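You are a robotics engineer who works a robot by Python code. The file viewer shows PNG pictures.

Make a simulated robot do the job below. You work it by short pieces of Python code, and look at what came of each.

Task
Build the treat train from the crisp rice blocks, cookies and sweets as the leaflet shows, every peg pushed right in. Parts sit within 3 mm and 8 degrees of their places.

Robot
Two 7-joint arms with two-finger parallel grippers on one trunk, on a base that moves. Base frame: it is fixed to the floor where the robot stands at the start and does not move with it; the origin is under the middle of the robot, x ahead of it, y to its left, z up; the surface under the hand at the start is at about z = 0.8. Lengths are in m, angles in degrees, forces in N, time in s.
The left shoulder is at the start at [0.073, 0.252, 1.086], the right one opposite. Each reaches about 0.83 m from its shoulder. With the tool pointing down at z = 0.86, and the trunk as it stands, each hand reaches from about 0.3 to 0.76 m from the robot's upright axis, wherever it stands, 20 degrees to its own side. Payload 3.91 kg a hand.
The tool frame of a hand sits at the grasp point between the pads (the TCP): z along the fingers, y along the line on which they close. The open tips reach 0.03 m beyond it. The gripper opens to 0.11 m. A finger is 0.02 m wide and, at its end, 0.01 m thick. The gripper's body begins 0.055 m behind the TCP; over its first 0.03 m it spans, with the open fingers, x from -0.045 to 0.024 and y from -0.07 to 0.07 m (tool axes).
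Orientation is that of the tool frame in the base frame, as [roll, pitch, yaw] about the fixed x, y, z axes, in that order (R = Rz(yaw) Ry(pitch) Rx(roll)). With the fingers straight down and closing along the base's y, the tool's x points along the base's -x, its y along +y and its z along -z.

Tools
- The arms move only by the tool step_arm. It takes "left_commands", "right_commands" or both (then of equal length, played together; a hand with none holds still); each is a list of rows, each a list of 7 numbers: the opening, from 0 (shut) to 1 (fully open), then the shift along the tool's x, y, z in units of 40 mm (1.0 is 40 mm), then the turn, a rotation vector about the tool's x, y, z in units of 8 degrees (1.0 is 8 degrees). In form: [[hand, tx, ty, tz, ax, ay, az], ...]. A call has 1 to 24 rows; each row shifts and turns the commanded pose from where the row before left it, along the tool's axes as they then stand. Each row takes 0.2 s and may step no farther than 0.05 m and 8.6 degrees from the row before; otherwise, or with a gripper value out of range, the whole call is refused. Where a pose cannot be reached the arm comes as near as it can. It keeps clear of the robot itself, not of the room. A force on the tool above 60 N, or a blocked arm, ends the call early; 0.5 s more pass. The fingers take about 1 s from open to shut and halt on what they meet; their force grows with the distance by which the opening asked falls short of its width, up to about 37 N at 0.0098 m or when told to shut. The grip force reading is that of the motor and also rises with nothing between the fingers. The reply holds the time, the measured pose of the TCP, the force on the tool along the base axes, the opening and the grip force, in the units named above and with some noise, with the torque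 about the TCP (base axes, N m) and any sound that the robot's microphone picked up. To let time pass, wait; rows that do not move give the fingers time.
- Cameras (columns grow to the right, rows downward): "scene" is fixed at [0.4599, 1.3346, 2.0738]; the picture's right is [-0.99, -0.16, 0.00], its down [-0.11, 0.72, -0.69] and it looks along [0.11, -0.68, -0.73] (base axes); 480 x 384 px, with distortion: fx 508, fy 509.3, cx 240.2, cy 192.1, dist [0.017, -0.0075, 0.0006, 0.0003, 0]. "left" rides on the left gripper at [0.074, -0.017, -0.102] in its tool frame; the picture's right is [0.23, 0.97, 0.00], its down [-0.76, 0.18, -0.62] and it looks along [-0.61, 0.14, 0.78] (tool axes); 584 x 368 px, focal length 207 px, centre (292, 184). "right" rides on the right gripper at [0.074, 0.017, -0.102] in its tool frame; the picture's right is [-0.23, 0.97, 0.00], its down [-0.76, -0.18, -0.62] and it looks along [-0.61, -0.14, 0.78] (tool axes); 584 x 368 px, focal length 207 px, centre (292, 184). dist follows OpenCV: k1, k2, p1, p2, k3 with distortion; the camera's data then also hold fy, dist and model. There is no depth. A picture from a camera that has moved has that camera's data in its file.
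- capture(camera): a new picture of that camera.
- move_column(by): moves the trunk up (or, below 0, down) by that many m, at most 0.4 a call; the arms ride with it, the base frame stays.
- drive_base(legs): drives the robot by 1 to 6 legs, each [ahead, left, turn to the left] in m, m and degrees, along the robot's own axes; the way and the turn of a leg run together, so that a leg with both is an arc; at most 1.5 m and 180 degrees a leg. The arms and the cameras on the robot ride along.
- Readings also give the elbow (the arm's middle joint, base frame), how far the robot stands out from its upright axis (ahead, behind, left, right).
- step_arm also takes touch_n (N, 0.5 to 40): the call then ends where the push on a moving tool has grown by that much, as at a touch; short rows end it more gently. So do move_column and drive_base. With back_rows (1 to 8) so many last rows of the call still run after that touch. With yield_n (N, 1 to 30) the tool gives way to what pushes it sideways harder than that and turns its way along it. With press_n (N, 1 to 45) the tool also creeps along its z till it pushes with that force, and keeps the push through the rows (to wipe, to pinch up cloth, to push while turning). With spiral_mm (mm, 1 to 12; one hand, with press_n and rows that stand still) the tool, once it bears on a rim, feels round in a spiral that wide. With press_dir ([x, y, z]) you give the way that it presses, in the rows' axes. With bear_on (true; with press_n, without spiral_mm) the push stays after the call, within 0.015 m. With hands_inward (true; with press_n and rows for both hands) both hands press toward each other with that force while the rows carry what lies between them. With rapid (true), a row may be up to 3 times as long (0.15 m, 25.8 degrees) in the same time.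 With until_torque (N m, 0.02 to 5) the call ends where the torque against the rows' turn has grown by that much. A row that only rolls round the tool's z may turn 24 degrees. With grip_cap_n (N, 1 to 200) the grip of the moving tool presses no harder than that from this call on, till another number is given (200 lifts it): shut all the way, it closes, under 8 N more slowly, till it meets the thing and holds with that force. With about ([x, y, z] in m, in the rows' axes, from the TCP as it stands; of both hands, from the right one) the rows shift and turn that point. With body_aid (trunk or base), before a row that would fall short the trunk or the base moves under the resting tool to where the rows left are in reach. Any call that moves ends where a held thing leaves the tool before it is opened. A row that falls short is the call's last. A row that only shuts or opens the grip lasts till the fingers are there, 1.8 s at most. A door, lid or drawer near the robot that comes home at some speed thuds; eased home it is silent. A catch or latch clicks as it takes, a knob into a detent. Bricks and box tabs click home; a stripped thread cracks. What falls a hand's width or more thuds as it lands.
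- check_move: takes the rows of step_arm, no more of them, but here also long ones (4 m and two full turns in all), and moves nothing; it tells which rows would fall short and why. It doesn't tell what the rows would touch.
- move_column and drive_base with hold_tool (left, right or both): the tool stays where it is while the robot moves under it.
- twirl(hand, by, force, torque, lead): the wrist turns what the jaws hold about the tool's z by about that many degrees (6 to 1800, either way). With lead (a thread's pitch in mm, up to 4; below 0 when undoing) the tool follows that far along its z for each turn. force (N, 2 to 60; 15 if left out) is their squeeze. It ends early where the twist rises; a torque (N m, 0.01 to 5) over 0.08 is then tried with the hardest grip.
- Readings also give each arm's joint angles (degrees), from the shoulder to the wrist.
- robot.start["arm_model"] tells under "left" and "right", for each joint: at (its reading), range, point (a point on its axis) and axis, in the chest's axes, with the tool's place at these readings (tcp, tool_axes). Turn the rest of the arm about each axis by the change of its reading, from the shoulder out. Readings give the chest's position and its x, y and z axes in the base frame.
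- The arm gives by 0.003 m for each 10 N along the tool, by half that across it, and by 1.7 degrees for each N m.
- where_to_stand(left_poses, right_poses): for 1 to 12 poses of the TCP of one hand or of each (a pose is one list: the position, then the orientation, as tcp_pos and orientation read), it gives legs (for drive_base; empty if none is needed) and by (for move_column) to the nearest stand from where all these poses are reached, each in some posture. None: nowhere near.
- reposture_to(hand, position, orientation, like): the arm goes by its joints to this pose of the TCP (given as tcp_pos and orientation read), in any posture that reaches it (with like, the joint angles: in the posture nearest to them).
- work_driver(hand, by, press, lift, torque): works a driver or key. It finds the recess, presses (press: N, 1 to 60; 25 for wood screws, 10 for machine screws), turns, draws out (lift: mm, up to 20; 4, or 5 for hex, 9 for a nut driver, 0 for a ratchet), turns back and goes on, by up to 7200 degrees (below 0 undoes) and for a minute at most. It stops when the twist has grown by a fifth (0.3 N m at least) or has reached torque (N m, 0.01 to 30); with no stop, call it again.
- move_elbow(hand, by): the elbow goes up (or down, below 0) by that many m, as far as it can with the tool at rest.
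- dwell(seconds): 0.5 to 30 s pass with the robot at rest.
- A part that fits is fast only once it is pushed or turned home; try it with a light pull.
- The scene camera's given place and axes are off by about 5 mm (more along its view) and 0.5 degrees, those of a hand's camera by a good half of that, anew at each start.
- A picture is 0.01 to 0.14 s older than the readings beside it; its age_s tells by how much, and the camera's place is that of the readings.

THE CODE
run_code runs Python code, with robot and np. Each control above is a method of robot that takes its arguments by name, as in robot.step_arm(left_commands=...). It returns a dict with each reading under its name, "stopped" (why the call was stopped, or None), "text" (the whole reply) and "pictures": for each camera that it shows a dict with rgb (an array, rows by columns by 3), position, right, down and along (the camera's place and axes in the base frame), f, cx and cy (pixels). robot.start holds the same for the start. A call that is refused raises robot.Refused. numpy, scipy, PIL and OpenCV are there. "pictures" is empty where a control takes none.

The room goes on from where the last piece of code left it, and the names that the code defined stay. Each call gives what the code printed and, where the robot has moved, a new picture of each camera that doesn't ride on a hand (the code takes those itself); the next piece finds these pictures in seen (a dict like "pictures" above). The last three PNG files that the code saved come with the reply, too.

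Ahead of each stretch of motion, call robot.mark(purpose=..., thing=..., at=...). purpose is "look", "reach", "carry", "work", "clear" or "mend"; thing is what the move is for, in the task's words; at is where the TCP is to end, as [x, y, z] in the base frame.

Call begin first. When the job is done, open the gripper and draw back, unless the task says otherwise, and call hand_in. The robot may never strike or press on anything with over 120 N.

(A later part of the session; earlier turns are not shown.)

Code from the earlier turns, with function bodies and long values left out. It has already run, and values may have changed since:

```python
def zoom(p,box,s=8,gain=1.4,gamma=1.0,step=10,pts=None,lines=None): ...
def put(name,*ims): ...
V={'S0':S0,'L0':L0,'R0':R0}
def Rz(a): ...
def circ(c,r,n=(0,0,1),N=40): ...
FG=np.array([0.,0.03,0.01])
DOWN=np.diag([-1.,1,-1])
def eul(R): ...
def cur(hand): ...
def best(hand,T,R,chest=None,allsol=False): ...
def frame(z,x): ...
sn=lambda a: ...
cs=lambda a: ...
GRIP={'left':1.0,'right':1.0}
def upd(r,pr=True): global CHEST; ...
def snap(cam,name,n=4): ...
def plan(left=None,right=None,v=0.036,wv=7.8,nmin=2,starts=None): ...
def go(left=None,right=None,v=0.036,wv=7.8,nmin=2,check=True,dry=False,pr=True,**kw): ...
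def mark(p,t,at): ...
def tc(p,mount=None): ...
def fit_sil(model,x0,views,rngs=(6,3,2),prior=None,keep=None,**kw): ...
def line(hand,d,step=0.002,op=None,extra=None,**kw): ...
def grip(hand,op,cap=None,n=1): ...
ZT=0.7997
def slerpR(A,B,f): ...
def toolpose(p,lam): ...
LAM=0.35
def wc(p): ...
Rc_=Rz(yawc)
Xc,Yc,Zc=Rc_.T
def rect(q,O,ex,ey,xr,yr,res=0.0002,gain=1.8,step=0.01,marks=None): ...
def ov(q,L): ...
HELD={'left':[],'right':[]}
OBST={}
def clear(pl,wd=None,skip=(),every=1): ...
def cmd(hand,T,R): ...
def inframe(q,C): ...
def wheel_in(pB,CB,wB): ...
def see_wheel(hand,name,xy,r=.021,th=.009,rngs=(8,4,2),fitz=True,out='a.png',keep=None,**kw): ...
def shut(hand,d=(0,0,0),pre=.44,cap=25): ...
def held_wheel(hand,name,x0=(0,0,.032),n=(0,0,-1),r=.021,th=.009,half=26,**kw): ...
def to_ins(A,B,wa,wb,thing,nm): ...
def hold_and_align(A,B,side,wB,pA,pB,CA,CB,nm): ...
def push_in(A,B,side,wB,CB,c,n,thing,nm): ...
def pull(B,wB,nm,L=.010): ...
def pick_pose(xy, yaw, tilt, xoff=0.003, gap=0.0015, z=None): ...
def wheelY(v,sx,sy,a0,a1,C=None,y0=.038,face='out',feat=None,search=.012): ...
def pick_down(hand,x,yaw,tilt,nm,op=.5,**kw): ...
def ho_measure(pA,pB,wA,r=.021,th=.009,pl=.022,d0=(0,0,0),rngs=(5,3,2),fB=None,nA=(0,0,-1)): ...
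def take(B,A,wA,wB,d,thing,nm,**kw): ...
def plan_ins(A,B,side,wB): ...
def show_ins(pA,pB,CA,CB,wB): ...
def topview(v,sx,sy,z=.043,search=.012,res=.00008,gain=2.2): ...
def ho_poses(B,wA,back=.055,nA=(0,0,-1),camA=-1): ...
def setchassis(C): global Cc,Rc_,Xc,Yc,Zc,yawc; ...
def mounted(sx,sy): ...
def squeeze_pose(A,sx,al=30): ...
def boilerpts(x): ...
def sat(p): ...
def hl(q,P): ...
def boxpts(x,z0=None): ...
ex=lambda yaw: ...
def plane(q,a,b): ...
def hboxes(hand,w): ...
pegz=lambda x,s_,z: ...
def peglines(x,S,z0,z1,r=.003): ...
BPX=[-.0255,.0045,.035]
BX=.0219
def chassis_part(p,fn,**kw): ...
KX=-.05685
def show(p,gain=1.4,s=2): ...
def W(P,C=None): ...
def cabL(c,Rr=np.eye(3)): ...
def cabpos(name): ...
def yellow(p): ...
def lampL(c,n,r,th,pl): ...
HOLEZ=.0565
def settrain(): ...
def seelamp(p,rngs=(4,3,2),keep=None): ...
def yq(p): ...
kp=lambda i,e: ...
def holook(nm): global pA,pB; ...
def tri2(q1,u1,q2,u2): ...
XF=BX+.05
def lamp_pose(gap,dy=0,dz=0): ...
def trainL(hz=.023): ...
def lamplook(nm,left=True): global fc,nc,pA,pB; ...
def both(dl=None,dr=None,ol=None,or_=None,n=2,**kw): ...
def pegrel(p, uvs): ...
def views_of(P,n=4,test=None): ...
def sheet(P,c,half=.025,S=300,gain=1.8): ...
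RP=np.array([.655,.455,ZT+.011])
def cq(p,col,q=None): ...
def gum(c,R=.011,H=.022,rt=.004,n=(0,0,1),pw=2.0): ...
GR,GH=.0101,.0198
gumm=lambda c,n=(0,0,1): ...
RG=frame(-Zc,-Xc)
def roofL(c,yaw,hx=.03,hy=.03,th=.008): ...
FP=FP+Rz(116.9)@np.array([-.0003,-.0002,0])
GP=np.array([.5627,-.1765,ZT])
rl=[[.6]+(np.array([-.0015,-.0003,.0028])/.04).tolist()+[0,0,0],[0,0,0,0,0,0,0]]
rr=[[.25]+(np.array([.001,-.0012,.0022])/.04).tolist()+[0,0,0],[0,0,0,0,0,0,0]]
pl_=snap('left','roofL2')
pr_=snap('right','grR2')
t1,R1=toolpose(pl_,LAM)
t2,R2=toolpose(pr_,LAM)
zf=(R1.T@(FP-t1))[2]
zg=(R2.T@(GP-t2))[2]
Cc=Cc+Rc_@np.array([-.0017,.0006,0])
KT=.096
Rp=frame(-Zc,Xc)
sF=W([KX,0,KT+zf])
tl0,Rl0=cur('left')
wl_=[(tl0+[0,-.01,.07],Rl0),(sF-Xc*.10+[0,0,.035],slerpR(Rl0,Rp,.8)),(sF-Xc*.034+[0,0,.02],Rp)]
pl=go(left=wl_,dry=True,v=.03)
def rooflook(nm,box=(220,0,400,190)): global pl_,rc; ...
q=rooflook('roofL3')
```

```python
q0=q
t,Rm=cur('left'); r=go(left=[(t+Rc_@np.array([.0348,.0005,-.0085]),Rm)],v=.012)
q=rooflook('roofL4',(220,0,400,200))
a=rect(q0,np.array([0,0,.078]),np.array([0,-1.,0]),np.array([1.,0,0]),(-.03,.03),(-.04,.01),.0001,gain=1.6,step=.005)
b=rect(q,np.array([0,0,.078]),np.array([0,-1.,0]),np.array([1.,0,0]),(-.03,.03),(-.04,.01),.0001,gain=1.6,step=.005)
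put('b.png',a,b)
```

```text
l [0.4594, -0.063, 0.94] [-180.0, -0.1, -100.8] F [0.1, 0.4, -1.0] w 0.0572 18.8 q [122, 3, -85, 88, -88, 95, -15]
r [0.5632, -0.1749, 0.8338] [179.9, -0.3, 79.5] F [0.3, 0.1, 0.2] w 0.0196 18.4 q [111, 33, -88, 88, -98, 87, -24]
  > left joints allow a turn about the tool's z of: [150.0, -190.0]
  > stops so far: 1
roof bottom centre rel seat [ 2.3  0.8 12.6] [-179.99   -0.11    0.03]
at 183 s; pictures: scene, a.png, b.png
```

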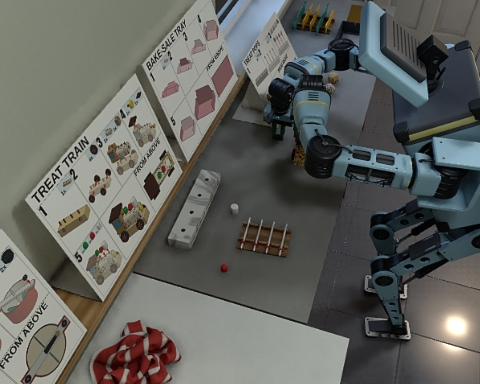

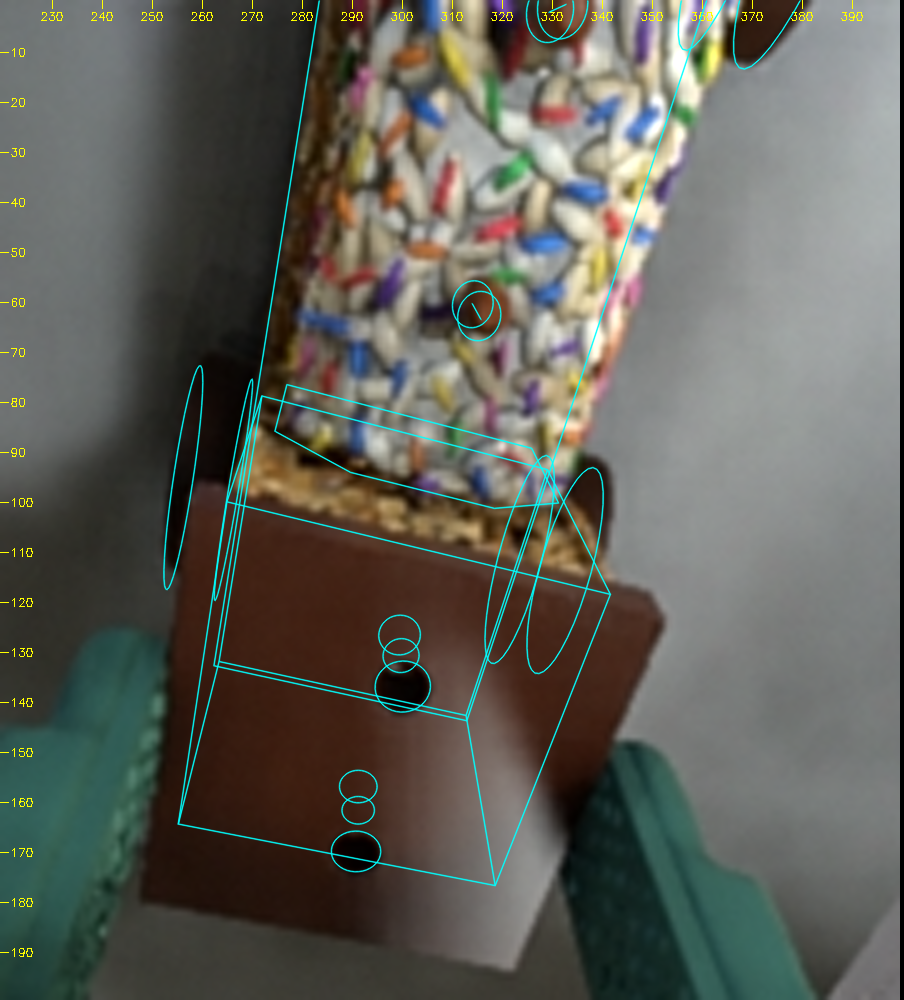

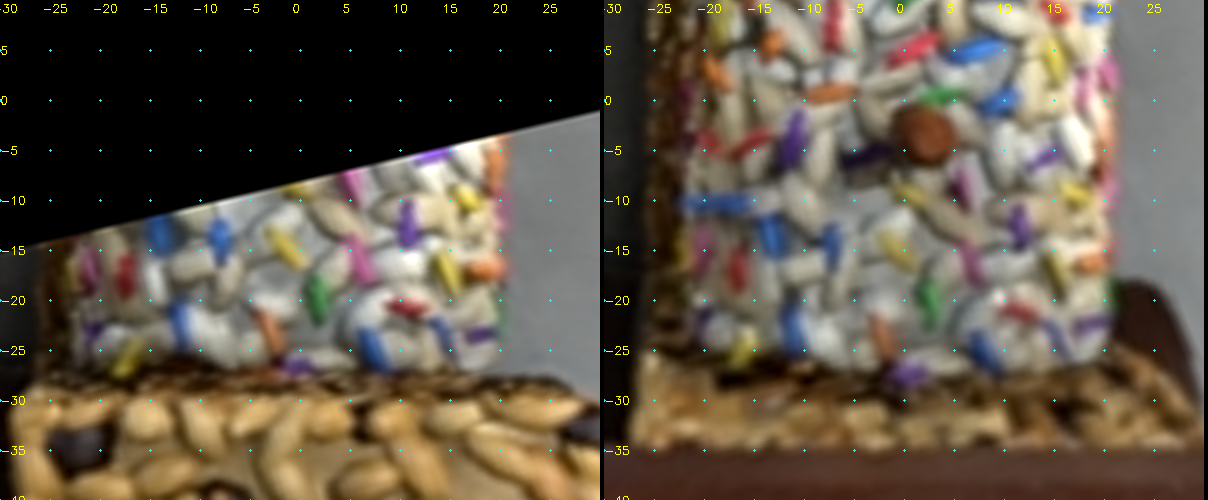

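```python
r=both(dl=(-.001,-.0012,-.003),n=2)
q=rooflook('roofL5',(220,0,400,200))
b=rect(q,np.array([0,0,.078]),np.array([0,-1.,0]),np.array([1.,0,0]),(-.03,.03),(-.04,.01),.0001,gain=1.6,step=.005)
put('b.png',a,b)
```

```text
l [0.4599, -0.062, 0.9373] [-180.0, -0.1, -100.8] F [-0.2, -1.0, -0.2] w 0.0572 18.8 q [122, 3, -85, 89, -88, 95, -15]
r [0.5632, -0.1748, 0.8338] [179.9, -0.3, 79.5] F [-0.7, -0.1, 0.4] w 0.0196 18.5 q [111, 33, -88, 88, -98, 87, -24]
  > left joints allow a turn about the tool's z of: [150.0, -190.0]
  > stops so far: 1
roof bottom centre rel seat [0.9 1.4 9.8] [-179.98   -0.11    0.06]
at 183 s; pictures: scene, a.png, b.png
```

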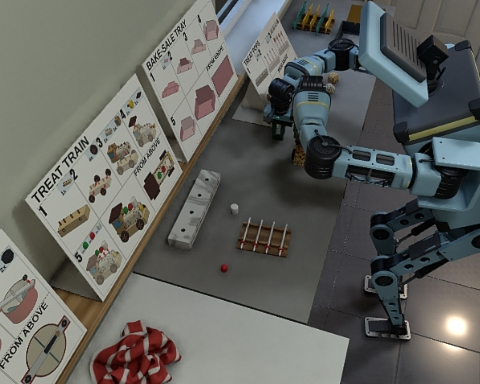

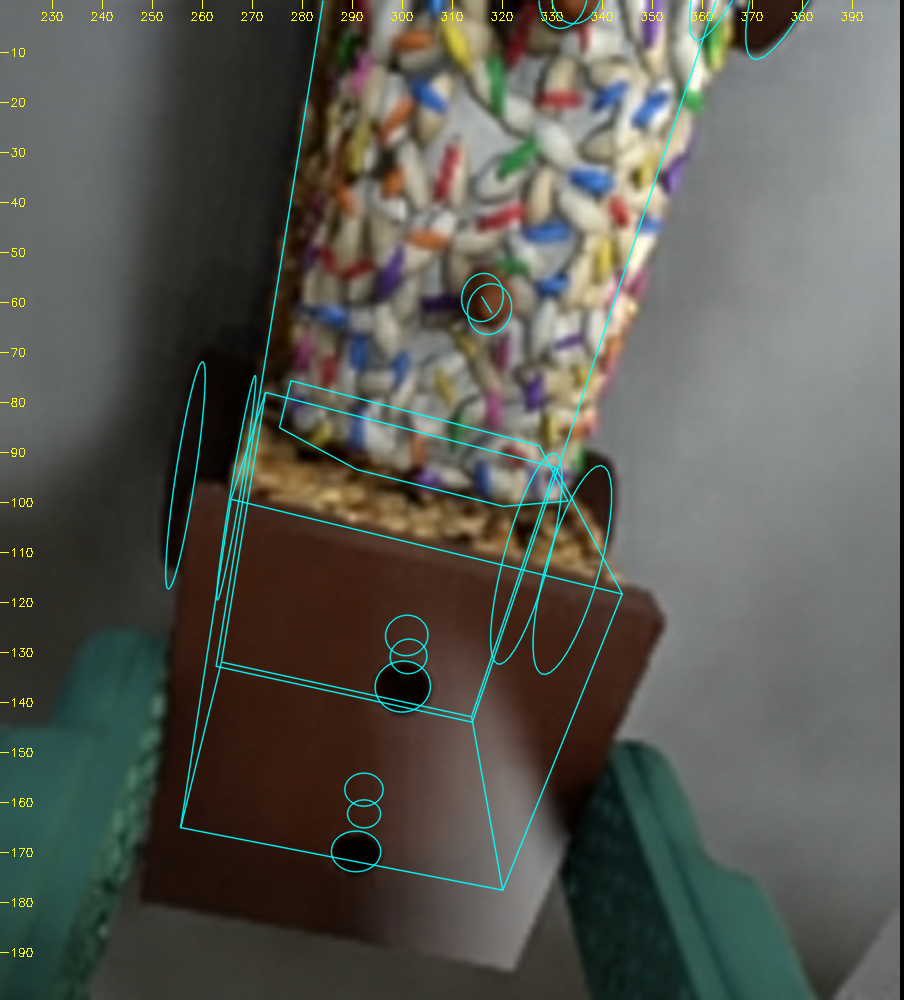

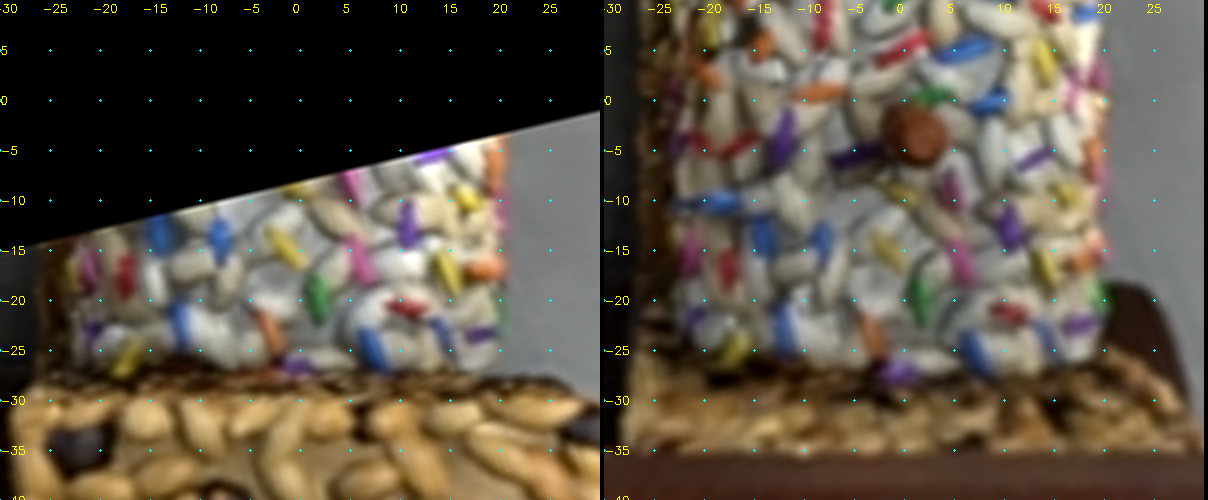

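```python
mark('work','roof',sF)
t,Rm=cur('left'); D=[(0,-.0009,-.0015)]+[(0,0,-.002)]*6
r=upd(robot.step_arm(left_commands=[[0]+(Rm.T@Rc_@np.array(d)/.04).tolist()+[0,0,0] for d in D],touch_n=5))
q=rooflook('roofL6',(220,0,400,200))
```

```text
STOPPED stopped in row 7 (left hand): the force on the tool changed by as much as was asked; the commanded pose now lies on the row's line, as far along as the tool got
l [0.4598, -0.0603, 0.9309] [-179.9, -0.1, -100.8] F [-0.9, 0.1, 0.5] w 0.0572 17.8 q [121, 4, -86, 89, -89, 94, -15]
r [0.5632, -0.1749, 0.8338] [179.9, -0.3, 79.5] F [0.4, -0.3, -0.2] w 0.0196 18.5 q [111, 33, -88, 88, -98, 87, -24]
  > left joints allow a turn about the tool's z of: [150.0, -190.0]
  > stops so far: 1
  > stopped in row 7 (left hand): the force on the tool changed by as much as was asked; the commanded pose now lies on the row's line, as far along as the tool got
roof bottom centre rel seat [-0.1  0.8  2.9] [-179.93   -0.07    0.03]
at 185 s; pictures: scene, a.png
```

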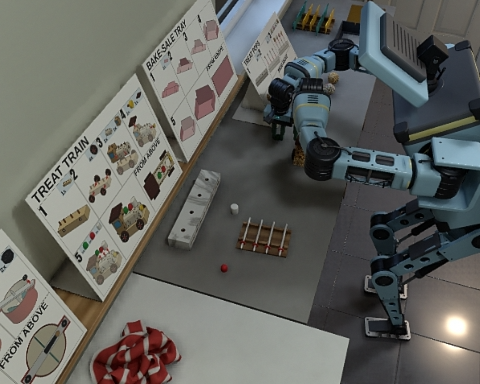

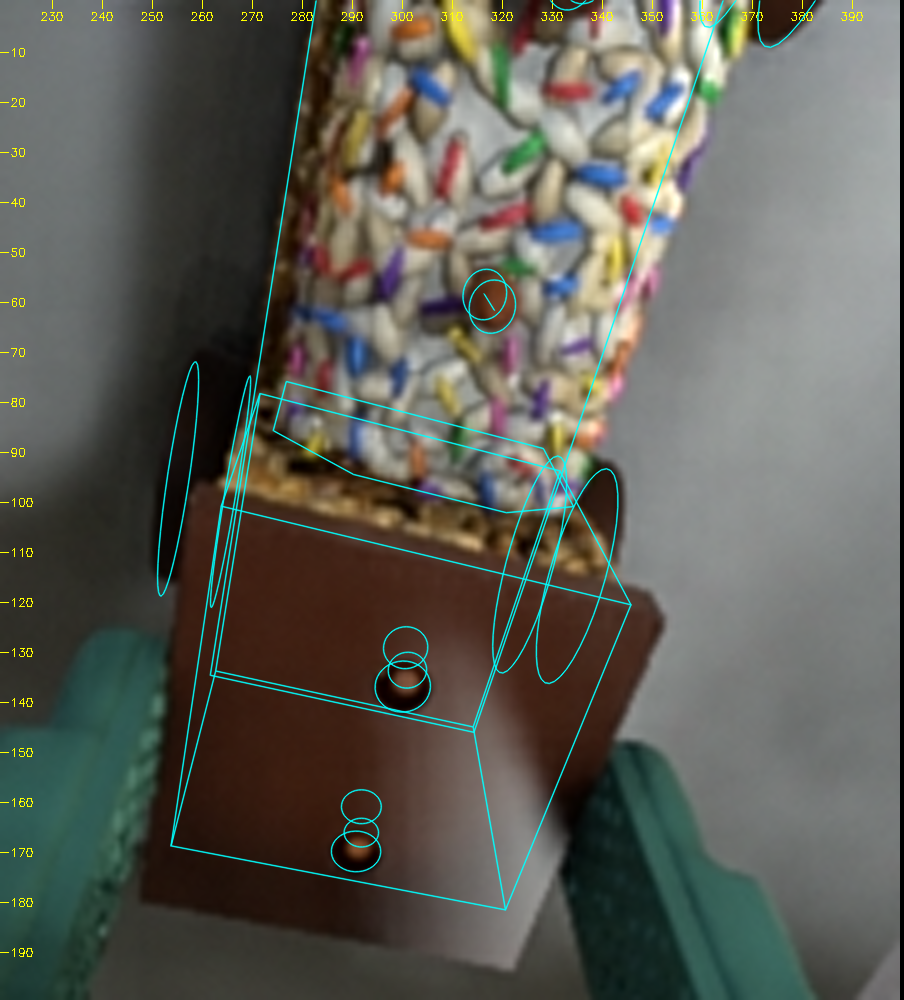

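```python
r=upd(robot.step_arm(left_commands=[[0,0,0,0,0,0,0]]*5,press_n=13))
q=rooflook('roofL7',(220,0,400,200))
put('b.png',zoom(V['roofL6'],(270,115,320,185),12,2.2),zoom(V['roofL7'],(270,115,320,185),12,2.2))
```

```text
l [0.4595, -0.0606, 0.9307] [-179.8, 0.1, -100.8] F [1.2, 0.8, 12.8] w 0.0572 18.3 q [121, 4, -86, 89, -89, 94, -15]
r [0.5628, -0.1748, 0.8338] [179.9, -0.3, 79.5] F [0.3, -0.7, 0.3] w 0.0196 17.4 q [111, 33, -88, 88, -98, 87, -24]
  > left joints allow a turn about the tool's z of: [150.0, -180.0]
  > stops so far: 1
roof bottom centre rel seat [-0.   0.6  2.4] [-179.8     0.1     0.05]
at 186 s; pictures: scene, a.png, b.png
```

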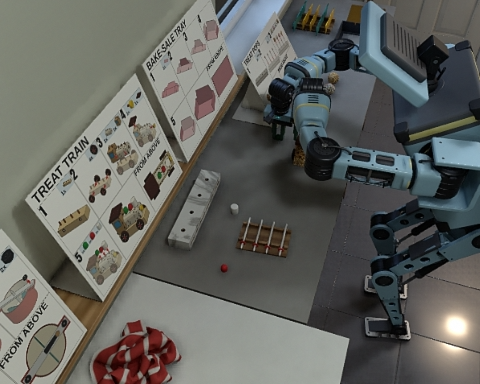

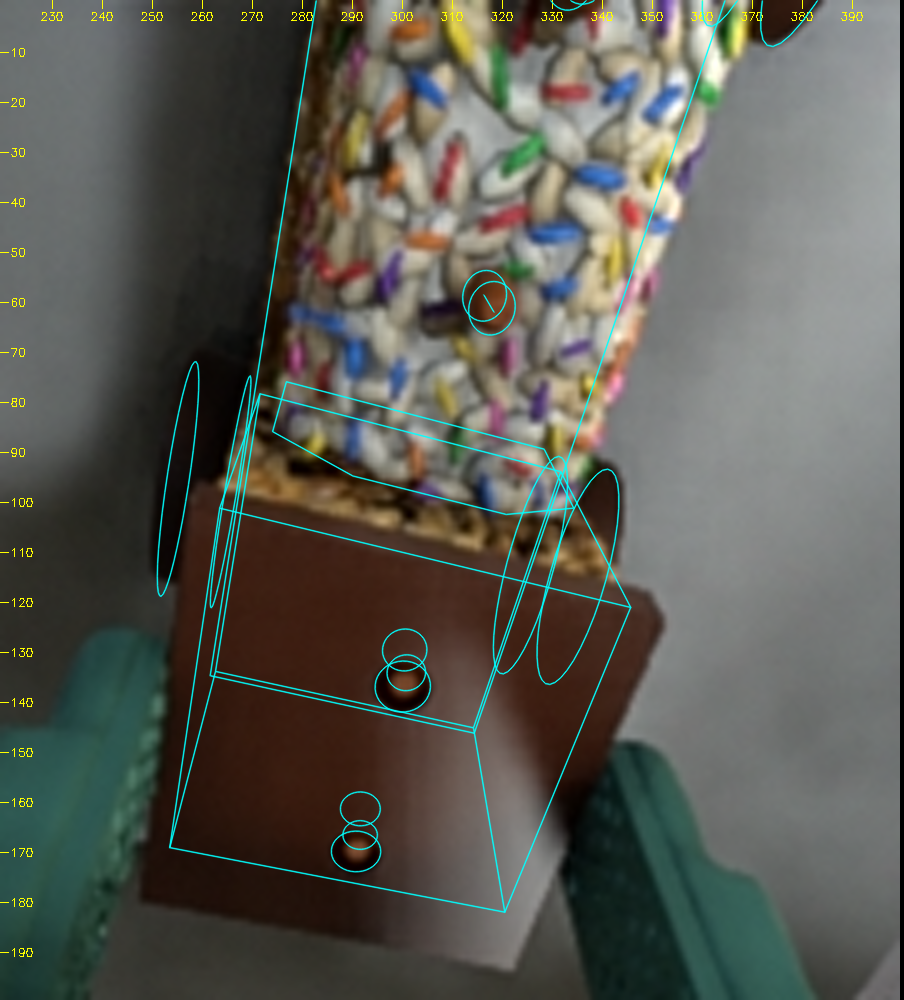

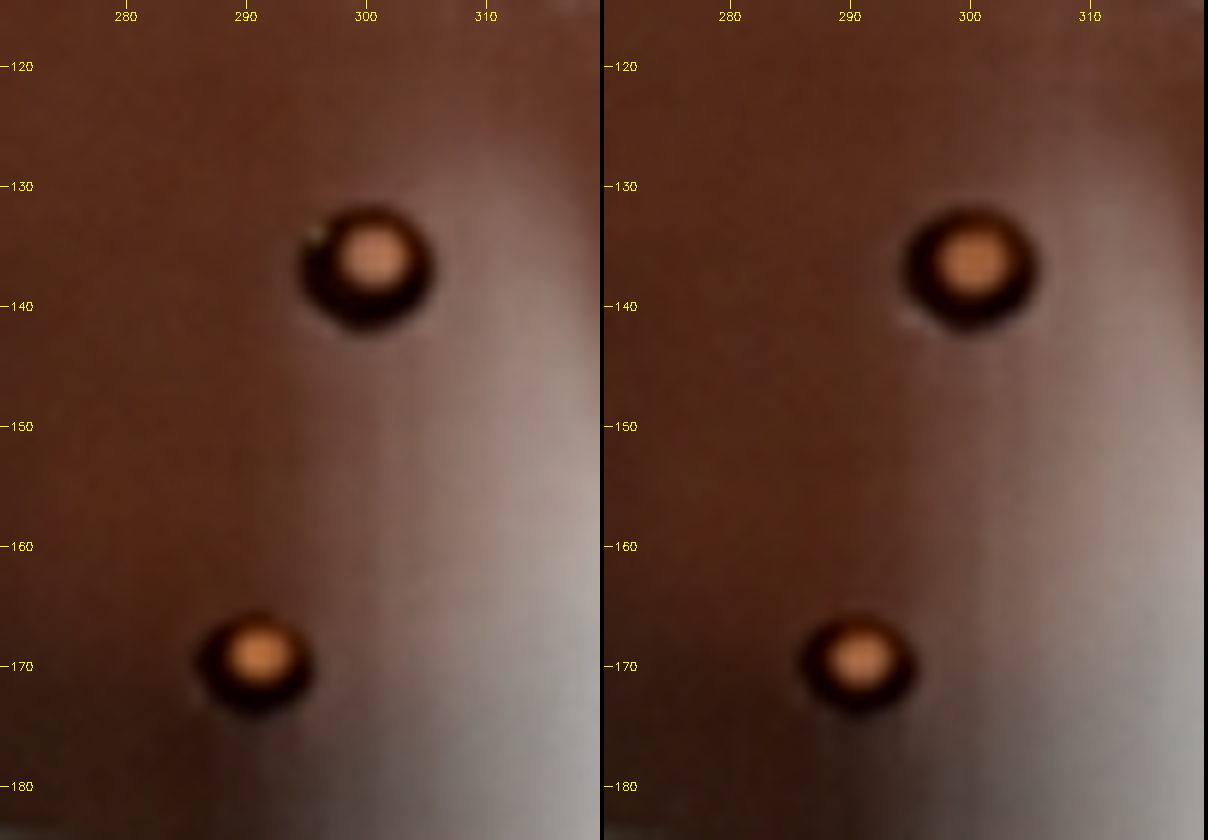

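```python
x,E,m=fit_sil(lambda x:gumm([x[0],x[1],ZT]),RP[:2],[cq(V[k],'r') for k in('lampL0','lampL2')],rngs=(8,4,2),sign=1); print('red',x,m); RP=np.array([*x,ZT])
cm=views_of(np.array([.662,.222,ZT+.024]),12); print([(c[0],c[1],np.round(V[c[1]]['flt'][int(c[2][1]),int(c[2][0])]).tolist()) for c in cm])
MP=np.array([.662,.222,ZT])
for nm,P in(('red',RP),('marsh',MP)):
    for yaw,tilt in((85,0),(100,0),(60,0),(20,15),(20,25),(45,15),(0,15),(85,-10),(85,10)):
        g,R=pick_pose(P,yaw,tilt,xoff=0,gap=.001); print(nm,yaw,tilt,best('left',g,R),best('left',g+[0,0,.04],R) and best('left',g+[0,0,.04],R)[0])
```

```text
red [0.6554 0.4552] 0.4939605358498755
[(np.float64(0.176), 'K2', [23.0, 40.0, 33.0]), (np.float64(0.176), 'K3', [115.0, 117.0, 114.0]), (np.float64(0.222), 'K1', [132.0, 135.0, 133.0]), (np.float64(0.361), 'L6', [24.0, 26.0, 27.0]), (np.float64(0.434), 'roofL3', [35.0, 42.0, 54.0]), (np.float64(0.44), 'cabL3', [68.0, 90.0, 108.0]), (np.float64(0.44), 'cabL4', [66.0, 87.0, 103.0]), (np.float64(0.44), 'cabL5', [67.0, 89.0, 106.0]), (np.float64(0.444), 'cabL1', [12.0, 18.0, 24.0]), (np.float64(0.445), 'cabL2', [30.0, 42.0, 50.0]), (np.float64(0.449), 'cabL0', [19.0, 20.0, 25.0]), (np.float64(0.453), 'roofL6', [22.0, 26.0, 32.0])]
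red 85 0 (32, [114, 39, -91, 41, -90, 83, -93], [0.35, 0.44, 1.06]) 29
red 100 0 (32, [114, 39, -91, 41, -89, 83, -78], [0.35, 0.44, 1.06]) 29
red 60 0 (32, [114, 39, -90, 41, -91, 83, -118], [0.35, 0.44, 1.06]) 29
red 20 15 (31, [112, 51, -89, 68, -102, 71, -141], [0.3, 0.49, 1.06]) 30
red 20 25 (41, [110, 57, -89, 79, -113, 64, -131], [0.28, 0.51, 1.05]) 39
red 45 15 (39, [113, 48, -91, 65, -105, 76, -115], [0.32, 0.48, 1.06]) 36
red 0 15 (7, [113, 53, -91, 66, -95, 67, -165], [0.3, 0.5, 1.06]) 7
red 85 -10 (24, [113, 35, -85, 26, -83, 87, -105], [0.36, 0.42, 1.05]) 26
red 85 10 (33, [116, 40, -95, 50, -98, 82, -84], [0.35, 0.44, 1.06]) 29
marsh 85 0 (33, [117, 24, -96, 56, -89, 82, -63], [0.39, 0.36, 1.06]) 31
marsh 100 0 (33, [117, 24, -96, 56, -89, 82, -48], [0.39, 0.36, 1.07]) 31
marsh 60 0 (33, [116, 24, -95, 56, -90, 82, -88], [0.39, 0.36, 1.06]) 31
marsh 20 15 (40, [116, 31, -96, 76, -106, 75, -112], [0.37, 0.4, 1.06]) 37
marsh 20 25 (42, [116, 33, -98, 85, -118, 73, -102], [0.37, 0.41, 1.06]) 39
marsh 45 15 (35, [118, 26, -99, 70, -104, 80, -88], [0.38, 0.37, 1.07]) 33
marsh 0 15 (38, [115, 34, -93, 77, -104, 72, -134], [0.36, 0.41, 1.06]) 38
marsh 85 -10 (35, [114, 27, -90, 55, -84, 80, -68], [0.38, 0.38, 1.05]) 33
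marsh 85 10 (30, [119, 20, -101, 56, -94, 85, -58], [0.4, 0.34, 1.07]) 28
at 186 s; pictures: none, as the robot has not moved
```

```python
HELD['left']=[]; KT=.0984
OBST['roofm']=(W([KX+.001,0,KT+.004]),np.array([.029,.029,.004]),Rc_); OBST.pop('kpegs',None)
BT=.0795
gR=RP+[0,0,FG[1]+.001]; RL=Rz(85)@DOWN
gB=np.array([-.0008,0,zg])
sG=W([BX+BPX[0],0,BT])-RG@gB
tl0,Rl0=cur('left'); tr0,Rr0=cur('right')
wl_=[(tl0+[0,.004,.035],Rl0,.66),(np.array([.52,.15,.96]),Rl0,.5),(gR+[-.02,-.045,.075],RL,.4),(gR+[0,0,.04],RL,.38)]
wr_=[(tr0+[0,0,.06],Rr0),(np.array([.545,-.17,.945]),RG),(sG+[0,0,.038],RG)]
G0=dict(GRIP); GRIP.update(left=.66)
pl=go(left=wl_,right=wr_,dry=True,v=.04); clear(pl); GRIP.update(G0)
```

```text
17 rows: every row is in reach
{'hands': (24, 0), 'l-red': (20, 16), 'l-cab': (22, 0), 'l-roofm': (12, 0), 'r-table': (7, 0), 'r-bpegs': (25, 14), 'r-roofm': (17, 16)}
at 186 s; pictures: scene
```

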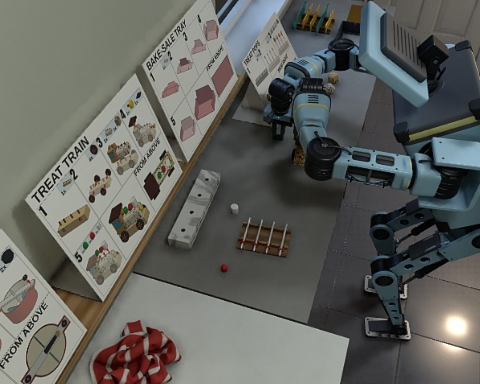

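```python
mark('clear','roof',tl0+[0,0,.035])
r=grip('left',.66)
p=snap('left','roofL8',2)
tl0,Rl0=cur('left'); wl_[0]=(tl0+[0,.004,.035],Rl0,.66)
mark('carry','green gumdrop',sG)
r=go(left=wl_,right=wr_,v=.04)
def sweetlook(hd,nm,cB,i,model,box=None,out='a.png',s=5):
    p=snap(hd,nm,3); t,Rm=toolpose(p,LAM); Rr=Rc_.T@Rm; c=Rc_.T@(t-Cc)+Rr@cB
    print('sweet bottom rel seat',np.round((c-[BX+BPX[i],0,BT])*1000,1),'tilt',np.round(Rr[:2,2],3))
    q=inframe(wc(p),(Cc,Rc_))
    L=[circ([BX+x,0,z],.0027) for x in BPX for z in(.0885,BT)]+[circ([KX+.001+s_*.013,0,KT+.008],.0035) for s_ in(-1,1)]
    put(out,zoom(p,box or (215,40,375,215),s,1.6,lines=ov(q,L)+hl(tc(p),model(cB,(0,0,-1)))))
    return p,q,c
pr_,q,c=sweetlook('right','grR3',gB,0,gumm)
pl_=snap('left','redL0',3)
put('b.png',zoom(pl_,(240,90,350,180),8,2,lines=hl(wc(pl_),gumm(RP))+ov(wc(pl_),[circ(RP+[0,0,GH],.0042)])))
```

```text
l [0.4595, -0.0605, 0.9308] [-180.0, 0.0, -100.8] F [-0.5, -0.7, 0.2] w 0.0721 0.1 q [121, 4, -86, 89, -89, 94, -15]
r [0.5633, -0.1749, 0.834] [179.9, -0.3, 79.5] F [0.5, 0.0, -0.5] w 0.0196 18.2 q [111, 34, -88, 88, -98, 87, -24]
  > left joints allow a turn about the tool's z of: [150.0, -190.0]
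  > stops so far: 1
l [0.6561, 0.455, 0.8614] [179.8, -0.1, -95.0] F [0.9, -0.8, 0.8] w 0.0422 0.1 q [114, 39, -84, 42, -95, 88, -92]
r [0.4507, -0.1122, 0.9503] [-179.8, -0.1, 79.0] F [0.9, 0.1, -0.2] w 0.0196 18.4 q [121, 33, -82, 113, -86, 98, 1]
  > left joints allow a turn about the tool's z of: [80.0, -260.0]
  > right joints allow a turn about the tool's z of: [170.0, -170.0]
  > stops so far: 1
sweet bottom rel seat [-0.3  1.2 37.4] tilt [-0.002 -0.004]
at 191 s; pictures: scene, a.png, b.png
```

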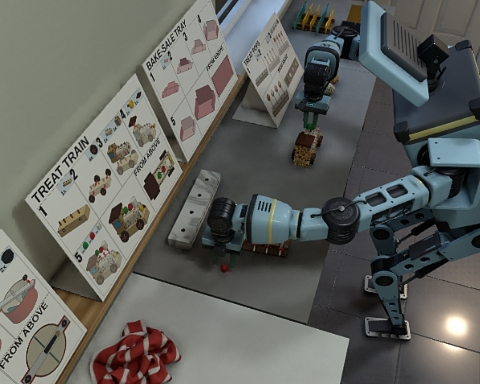

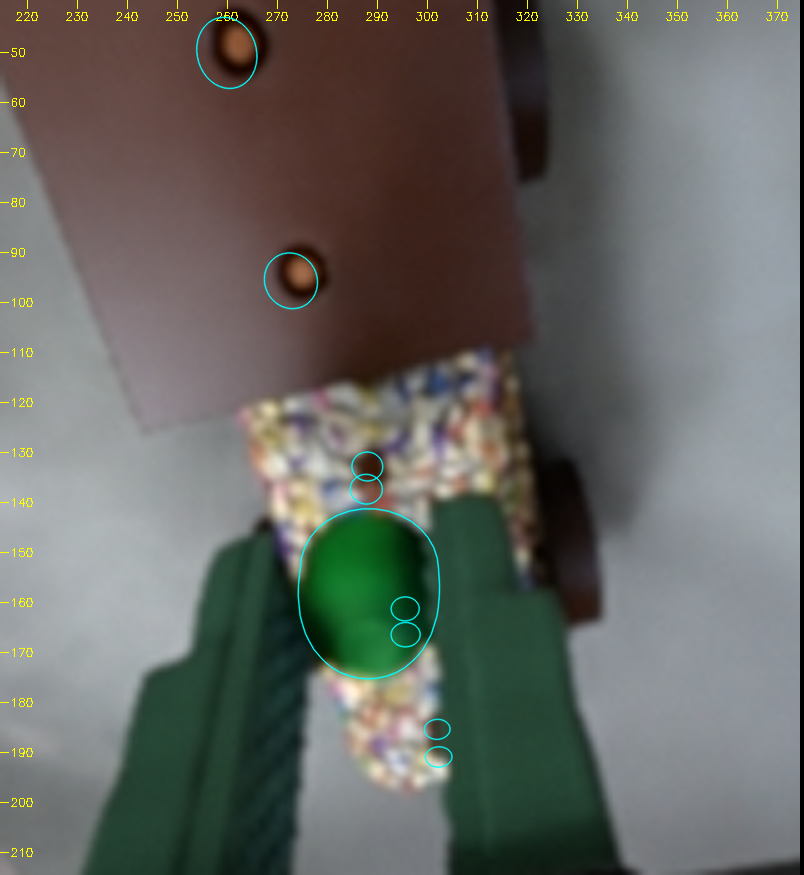

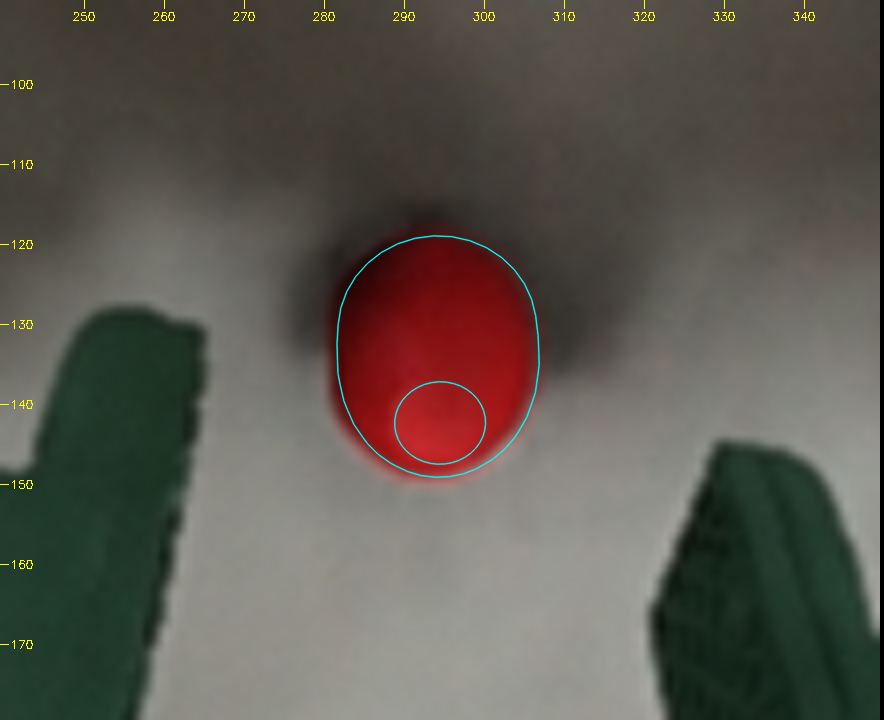

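```python
put('c.png',zoom(pr_,(270,120,310,150),16,2,lines=ov(q,[circ([BX+BPX[0],0,z],.0027) for z in(.0885,BT)])))
RP=RP+np.array([.0005,0,0]); gR=RP+[0,0,FG[1]+.001]
t,Rm=cur('right')
r=go(left=[cmd('left',gR+[0,0,.004],RL)+(.3,)],right=[(t+Rc_@np.array([.0002,-.0002,-.021]),Rm)],v=.012)
pr_,q,c=sweetlook('right','grR4',gB,0,gumm)
pl_=snap('left','redL1',3); t1,R1=toolpose(pl_,LAM); print('left to go',R1.T@(gR-t1))
put('b.png',zoom(pl_,(250,110,340,190),9,2,lines=hl(wc(pl_),gumm(RP))+ov(wc(pl_),[circ(RP+[0,0,GH],.0042)])))
```

```text
l [0.6554, 0.4554, 0.8372] [179.9, 0.0, -95.0] F [-0.3, 0.0, 1.0] w 0.0331 0.0 q [112, 39, -84, 41, -95, 86, -93]
r [0.4487, -0.1121, 0.929] [-179.7, -0.1, 79.0] F [0.2, -0.4, 0.1] w 0.0196 18.3 q [119, 33, -83, 113, -89, 96, 1]
  > left joints allow a turn about the tool's z of: [80.0, -260.0]
  > right joints allow a turn about the tool's z of: [170.0, -170.0]
  > stops so far: 1
sweet bottom rel seat [ 0.5 -0.2 16.4] tilt [-0.001 -0.005]
left to go [-0.0001 -0.001   0.0055]
at 193 s; pictures: scene, c.png, a.png, b.png
```

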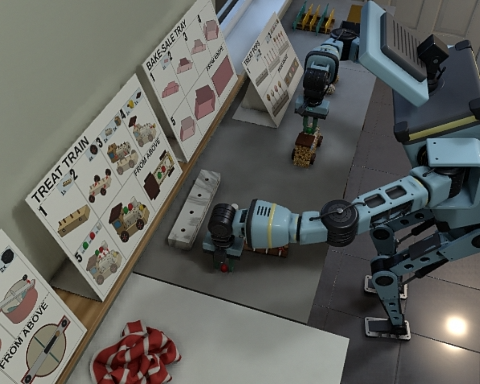

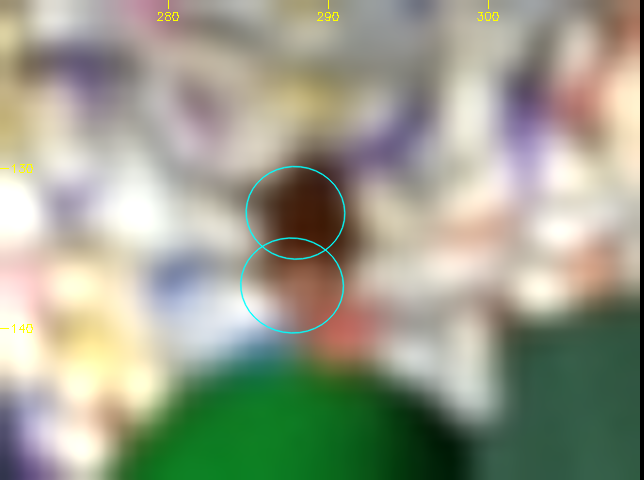

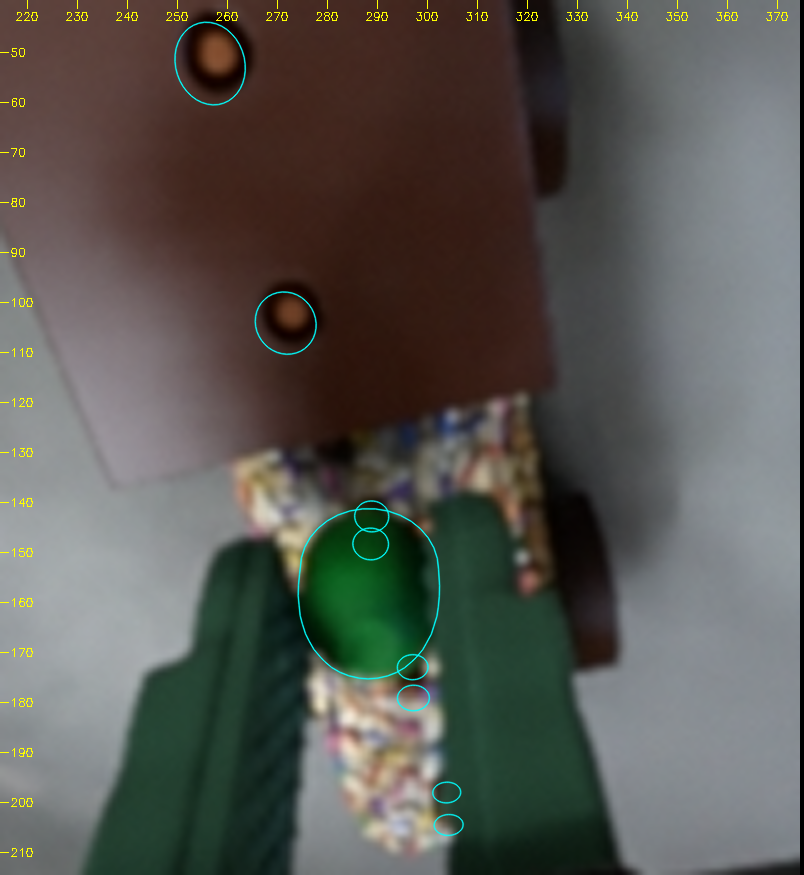

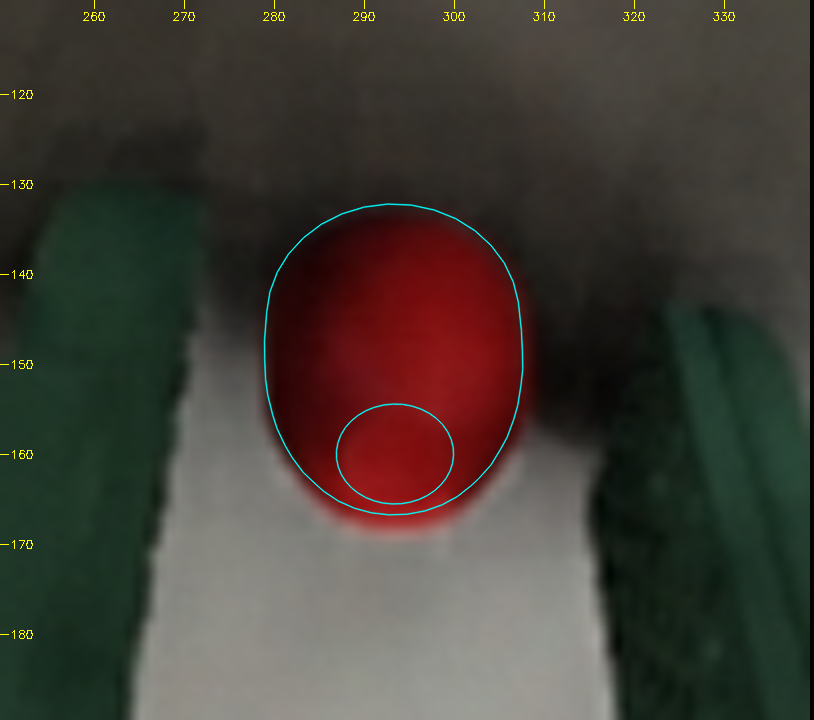

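```python
mark('reach','red gumdrop',gR)
dl=Rc_.T@R1@np.array([-.0005,-.0005,.0045])
r=both(dl=dl,ol=.26,dr=(-.0006,.0005,-.002),n=2,touch_n=3)
r=grip('left',0,cap=20)
pr_,q,c=sweetlook('right','grR5',gB,0,gumm)
pl_=snap('left','redL2',3); t1,R1=toolpose(pl_,LAM); rB=R1.T@(RP-t1); print('red in tool',rB); rB[1]=0
put('b.png',zoom(pl_,(250,110,340,190),9,2,lines=hl(tc(pl_),gumm(rB,(0,0,-1)))+ov(tc(pl_),[circ(rB-[0,0,GH],.0042)])))
```

```text
l [0.655, 0.4543, 0.8333] [179.9, 0.0, -95.0] F [-0.7, 0.1, -0.6] w 0.028 0.0 q [111, 38, -84, 41, -95, 85, -93]
r [0.4488, -0.1124, 0.9284] [-179.7, -0.1, 79.0] F [1.0, 0.0, 0.2] w 0.0196 18.7 q [118, 33, -83, 113, -89, 96, 1]
  > left joints allow a turn about the tool's z of: [80.0, -260.0]
  > right joints allow a turn about the tool's z of: [170.0, -170.0]
  > stops so far: 1
l [0.655, 0.4543, 0.8334] [179.9, 0.0, -95.0] F [-0.6, -0.1, 1.5] w 0.0189 17.8 q [111, 38, -84, 41, -95, 85, -93]
r [0.4489, -0.1124, 0.9286] [-179.7, -0.1, 79.0] F [0.4, 0.2, 0.3] w 0.0196 18.5 q [119, 33, -83, 113, -89, 96, 1]
  > left joints allow a turn about the tool's z of: [80.0, -260.0]
  > stops so far: 1
sweet bottom rel seat [ 0.2  0.5 15. ] tilt [-0.002 -0.005]
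red in tool [-0.0008 -0.001   0.0321]
at 194 s; pictures: scene, a.png, b.png
```

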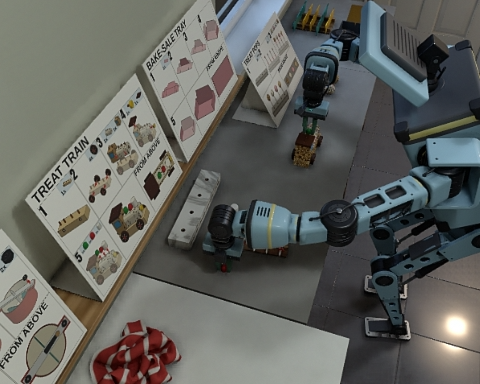

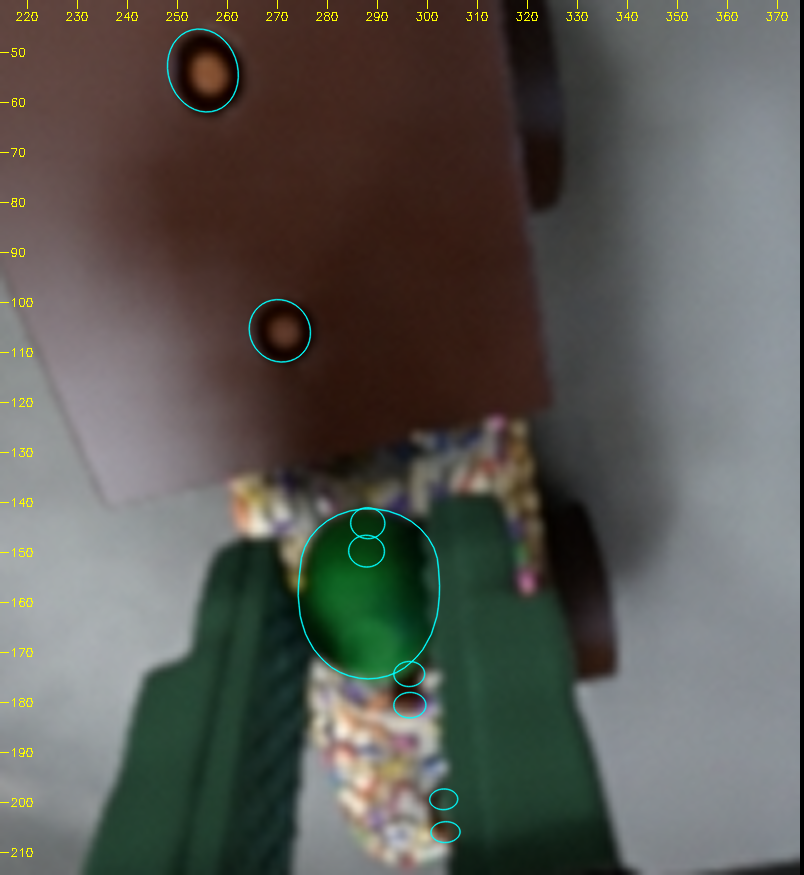

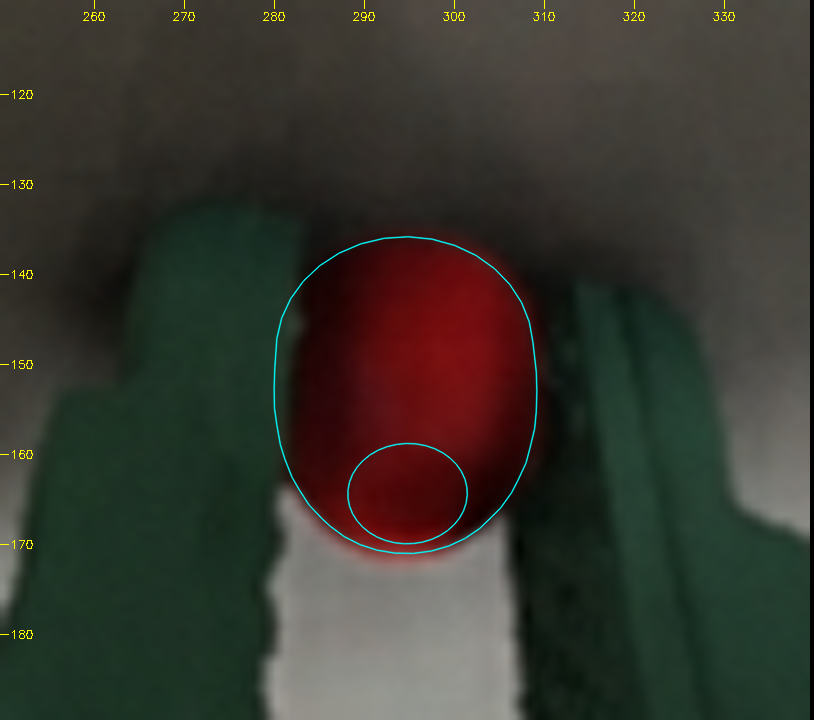

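```python
mark('work','green gumdrop',sG)
r=line('right',[0,0,-.019],step=.0025,touch_n=5)
pr_,q,c=sweetlook('right','grR6',gB,0,gumm)
```

```text
STOPPED stopped in row 8 (right hand): the force on the tool changed by as much as was asked; the commanded pose now lies on the row's line, as far along as the tool got
l [0.655, 0.4543, 0.8334] [179.9, 0.0, -95.0] F [0.5, 0.0, -0.6] w 0.0189 17.5 q [111, 38, -84, 41, -95, 85, -93]
r [0.4498, -0.1122, 0.9128] [-179.8, -0.1, 79.0] F [0.9, 0.4, 0.7] w 0.0196 18.1 q [117, 33, -84, 113, -91, 95, 1]
  > right joints allow a turn about the tool's z of: [170.0, -170.0]
  > stops so far: 1
  > stopped in row 8 (right hand): the force on the tool changed by as much as was asked; the commanded pose now lies on the row's line, as far along as the tool got
sweet bottom rel seat [-0.   0.8  0.1] tilt [-0.001 -0.004]
at 196 s; pictures: scene, a.png
```

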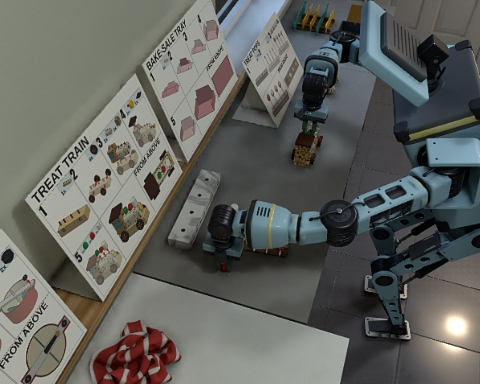

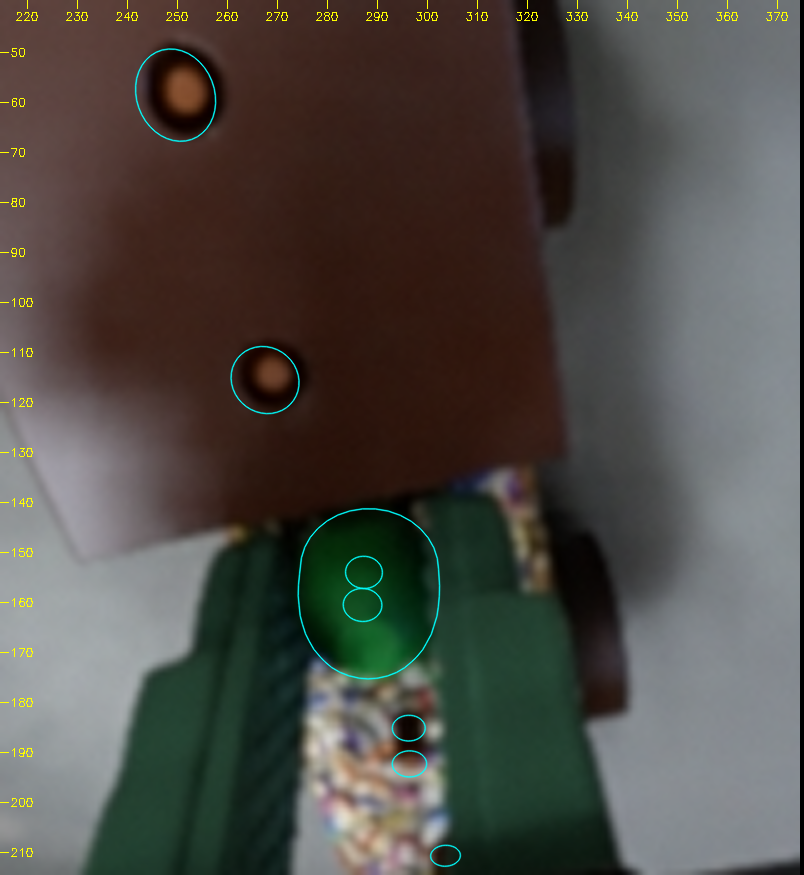

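```python
r=upd(robot.step_arm(right_commands=[[0,0,0,0,0,0,0]]*4,press_n=10))
pr_,q,c=sweetlook('right','grR7',gB,0,gumm)
HELD['right']=[]; HELD['left']=[(rB-[0,0,.01],np.array([.01,.01,.01]))]; OBST.pop('red',None)
OBST['greenm']=(W([BX+BPX[0],0,BT+.01]),np.array([.01,.01,.01]),Rc_)
sR=W([BX+BPX[1],0,BT])-Rp@rB
tl0,Rl0=cur('left'); tr0,Rr0=cur('right')
RK=frame(-Xc*sn(60)-Zc*cs(60),Zc); tK=W([.21,0,.10])
wl_=[(tl0+[-.01,-.015,.06],Rl0),(np.array([.53,.17,.96]),Rp),(sR-Xc*.06+[0,0,.05],Rp),(sR+[0,0,.038],Rp)]
wr_=[(tr0+[0,0,.04],Rr0,.36),(tr0+Xc*.10+[0,0,.045],slerpR(Rr0,RK,.45)),(tK,RK)]
G0=dict(GRIP); GRIP.update(right=.36)
pl=go(left=wl_,right=wr_,dry=True,v=.04); clear(pl); GRIP.update(G0)
sM=W([BX+BPX[2],0,BT+.032])
clear(plan(left=[(sM,Rp)],right=[(tK,RK)],starts={'left':(sM+[0,0,.04],Rp),'right':(tK,RK)}))
```

```text
l [0.6545, 0.4544, 0.8335] [-179.9, 0.0, -95.0] F [0.2, -0.2, 0.2] w 0.0189 17.8 q [111, 38, -84, 41, -95, 85, -93]
r [0.4497, -0.1121, 0.9127] [180.0, -0.1, 79.0] F [-0.8, -1.4, 9.8] w 0.0196 17.8 q [117, 33, -84, 113, -91, 95, 1]
  > right joints allow a turn about the tool's z of: [170.0, -170.0]
  > stops so far: 1
sweet bottom rel seat [0.2 1.  0. ] tilt [-0.003 -0.   ]
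19 rows: every row is in reach
{'hands': (109, 18), 'l-table': (17, 0), 'l-roofm': (20, 16), 'l-greenm': (21, 18), 'r-boiler': (11, 0), 'r-bpegs': (16, 0), 'r-cab': (16, 0), 'r-roofm': (12, 0), 'r-greenm': (9, 0)}
{'hands': (79, 0), 'l-boiler': (0, 2), 'l-bpegs': (-1, 2), 'l-lampm': (15, 2)}
at 197 s; pictures: scene, a.png
```

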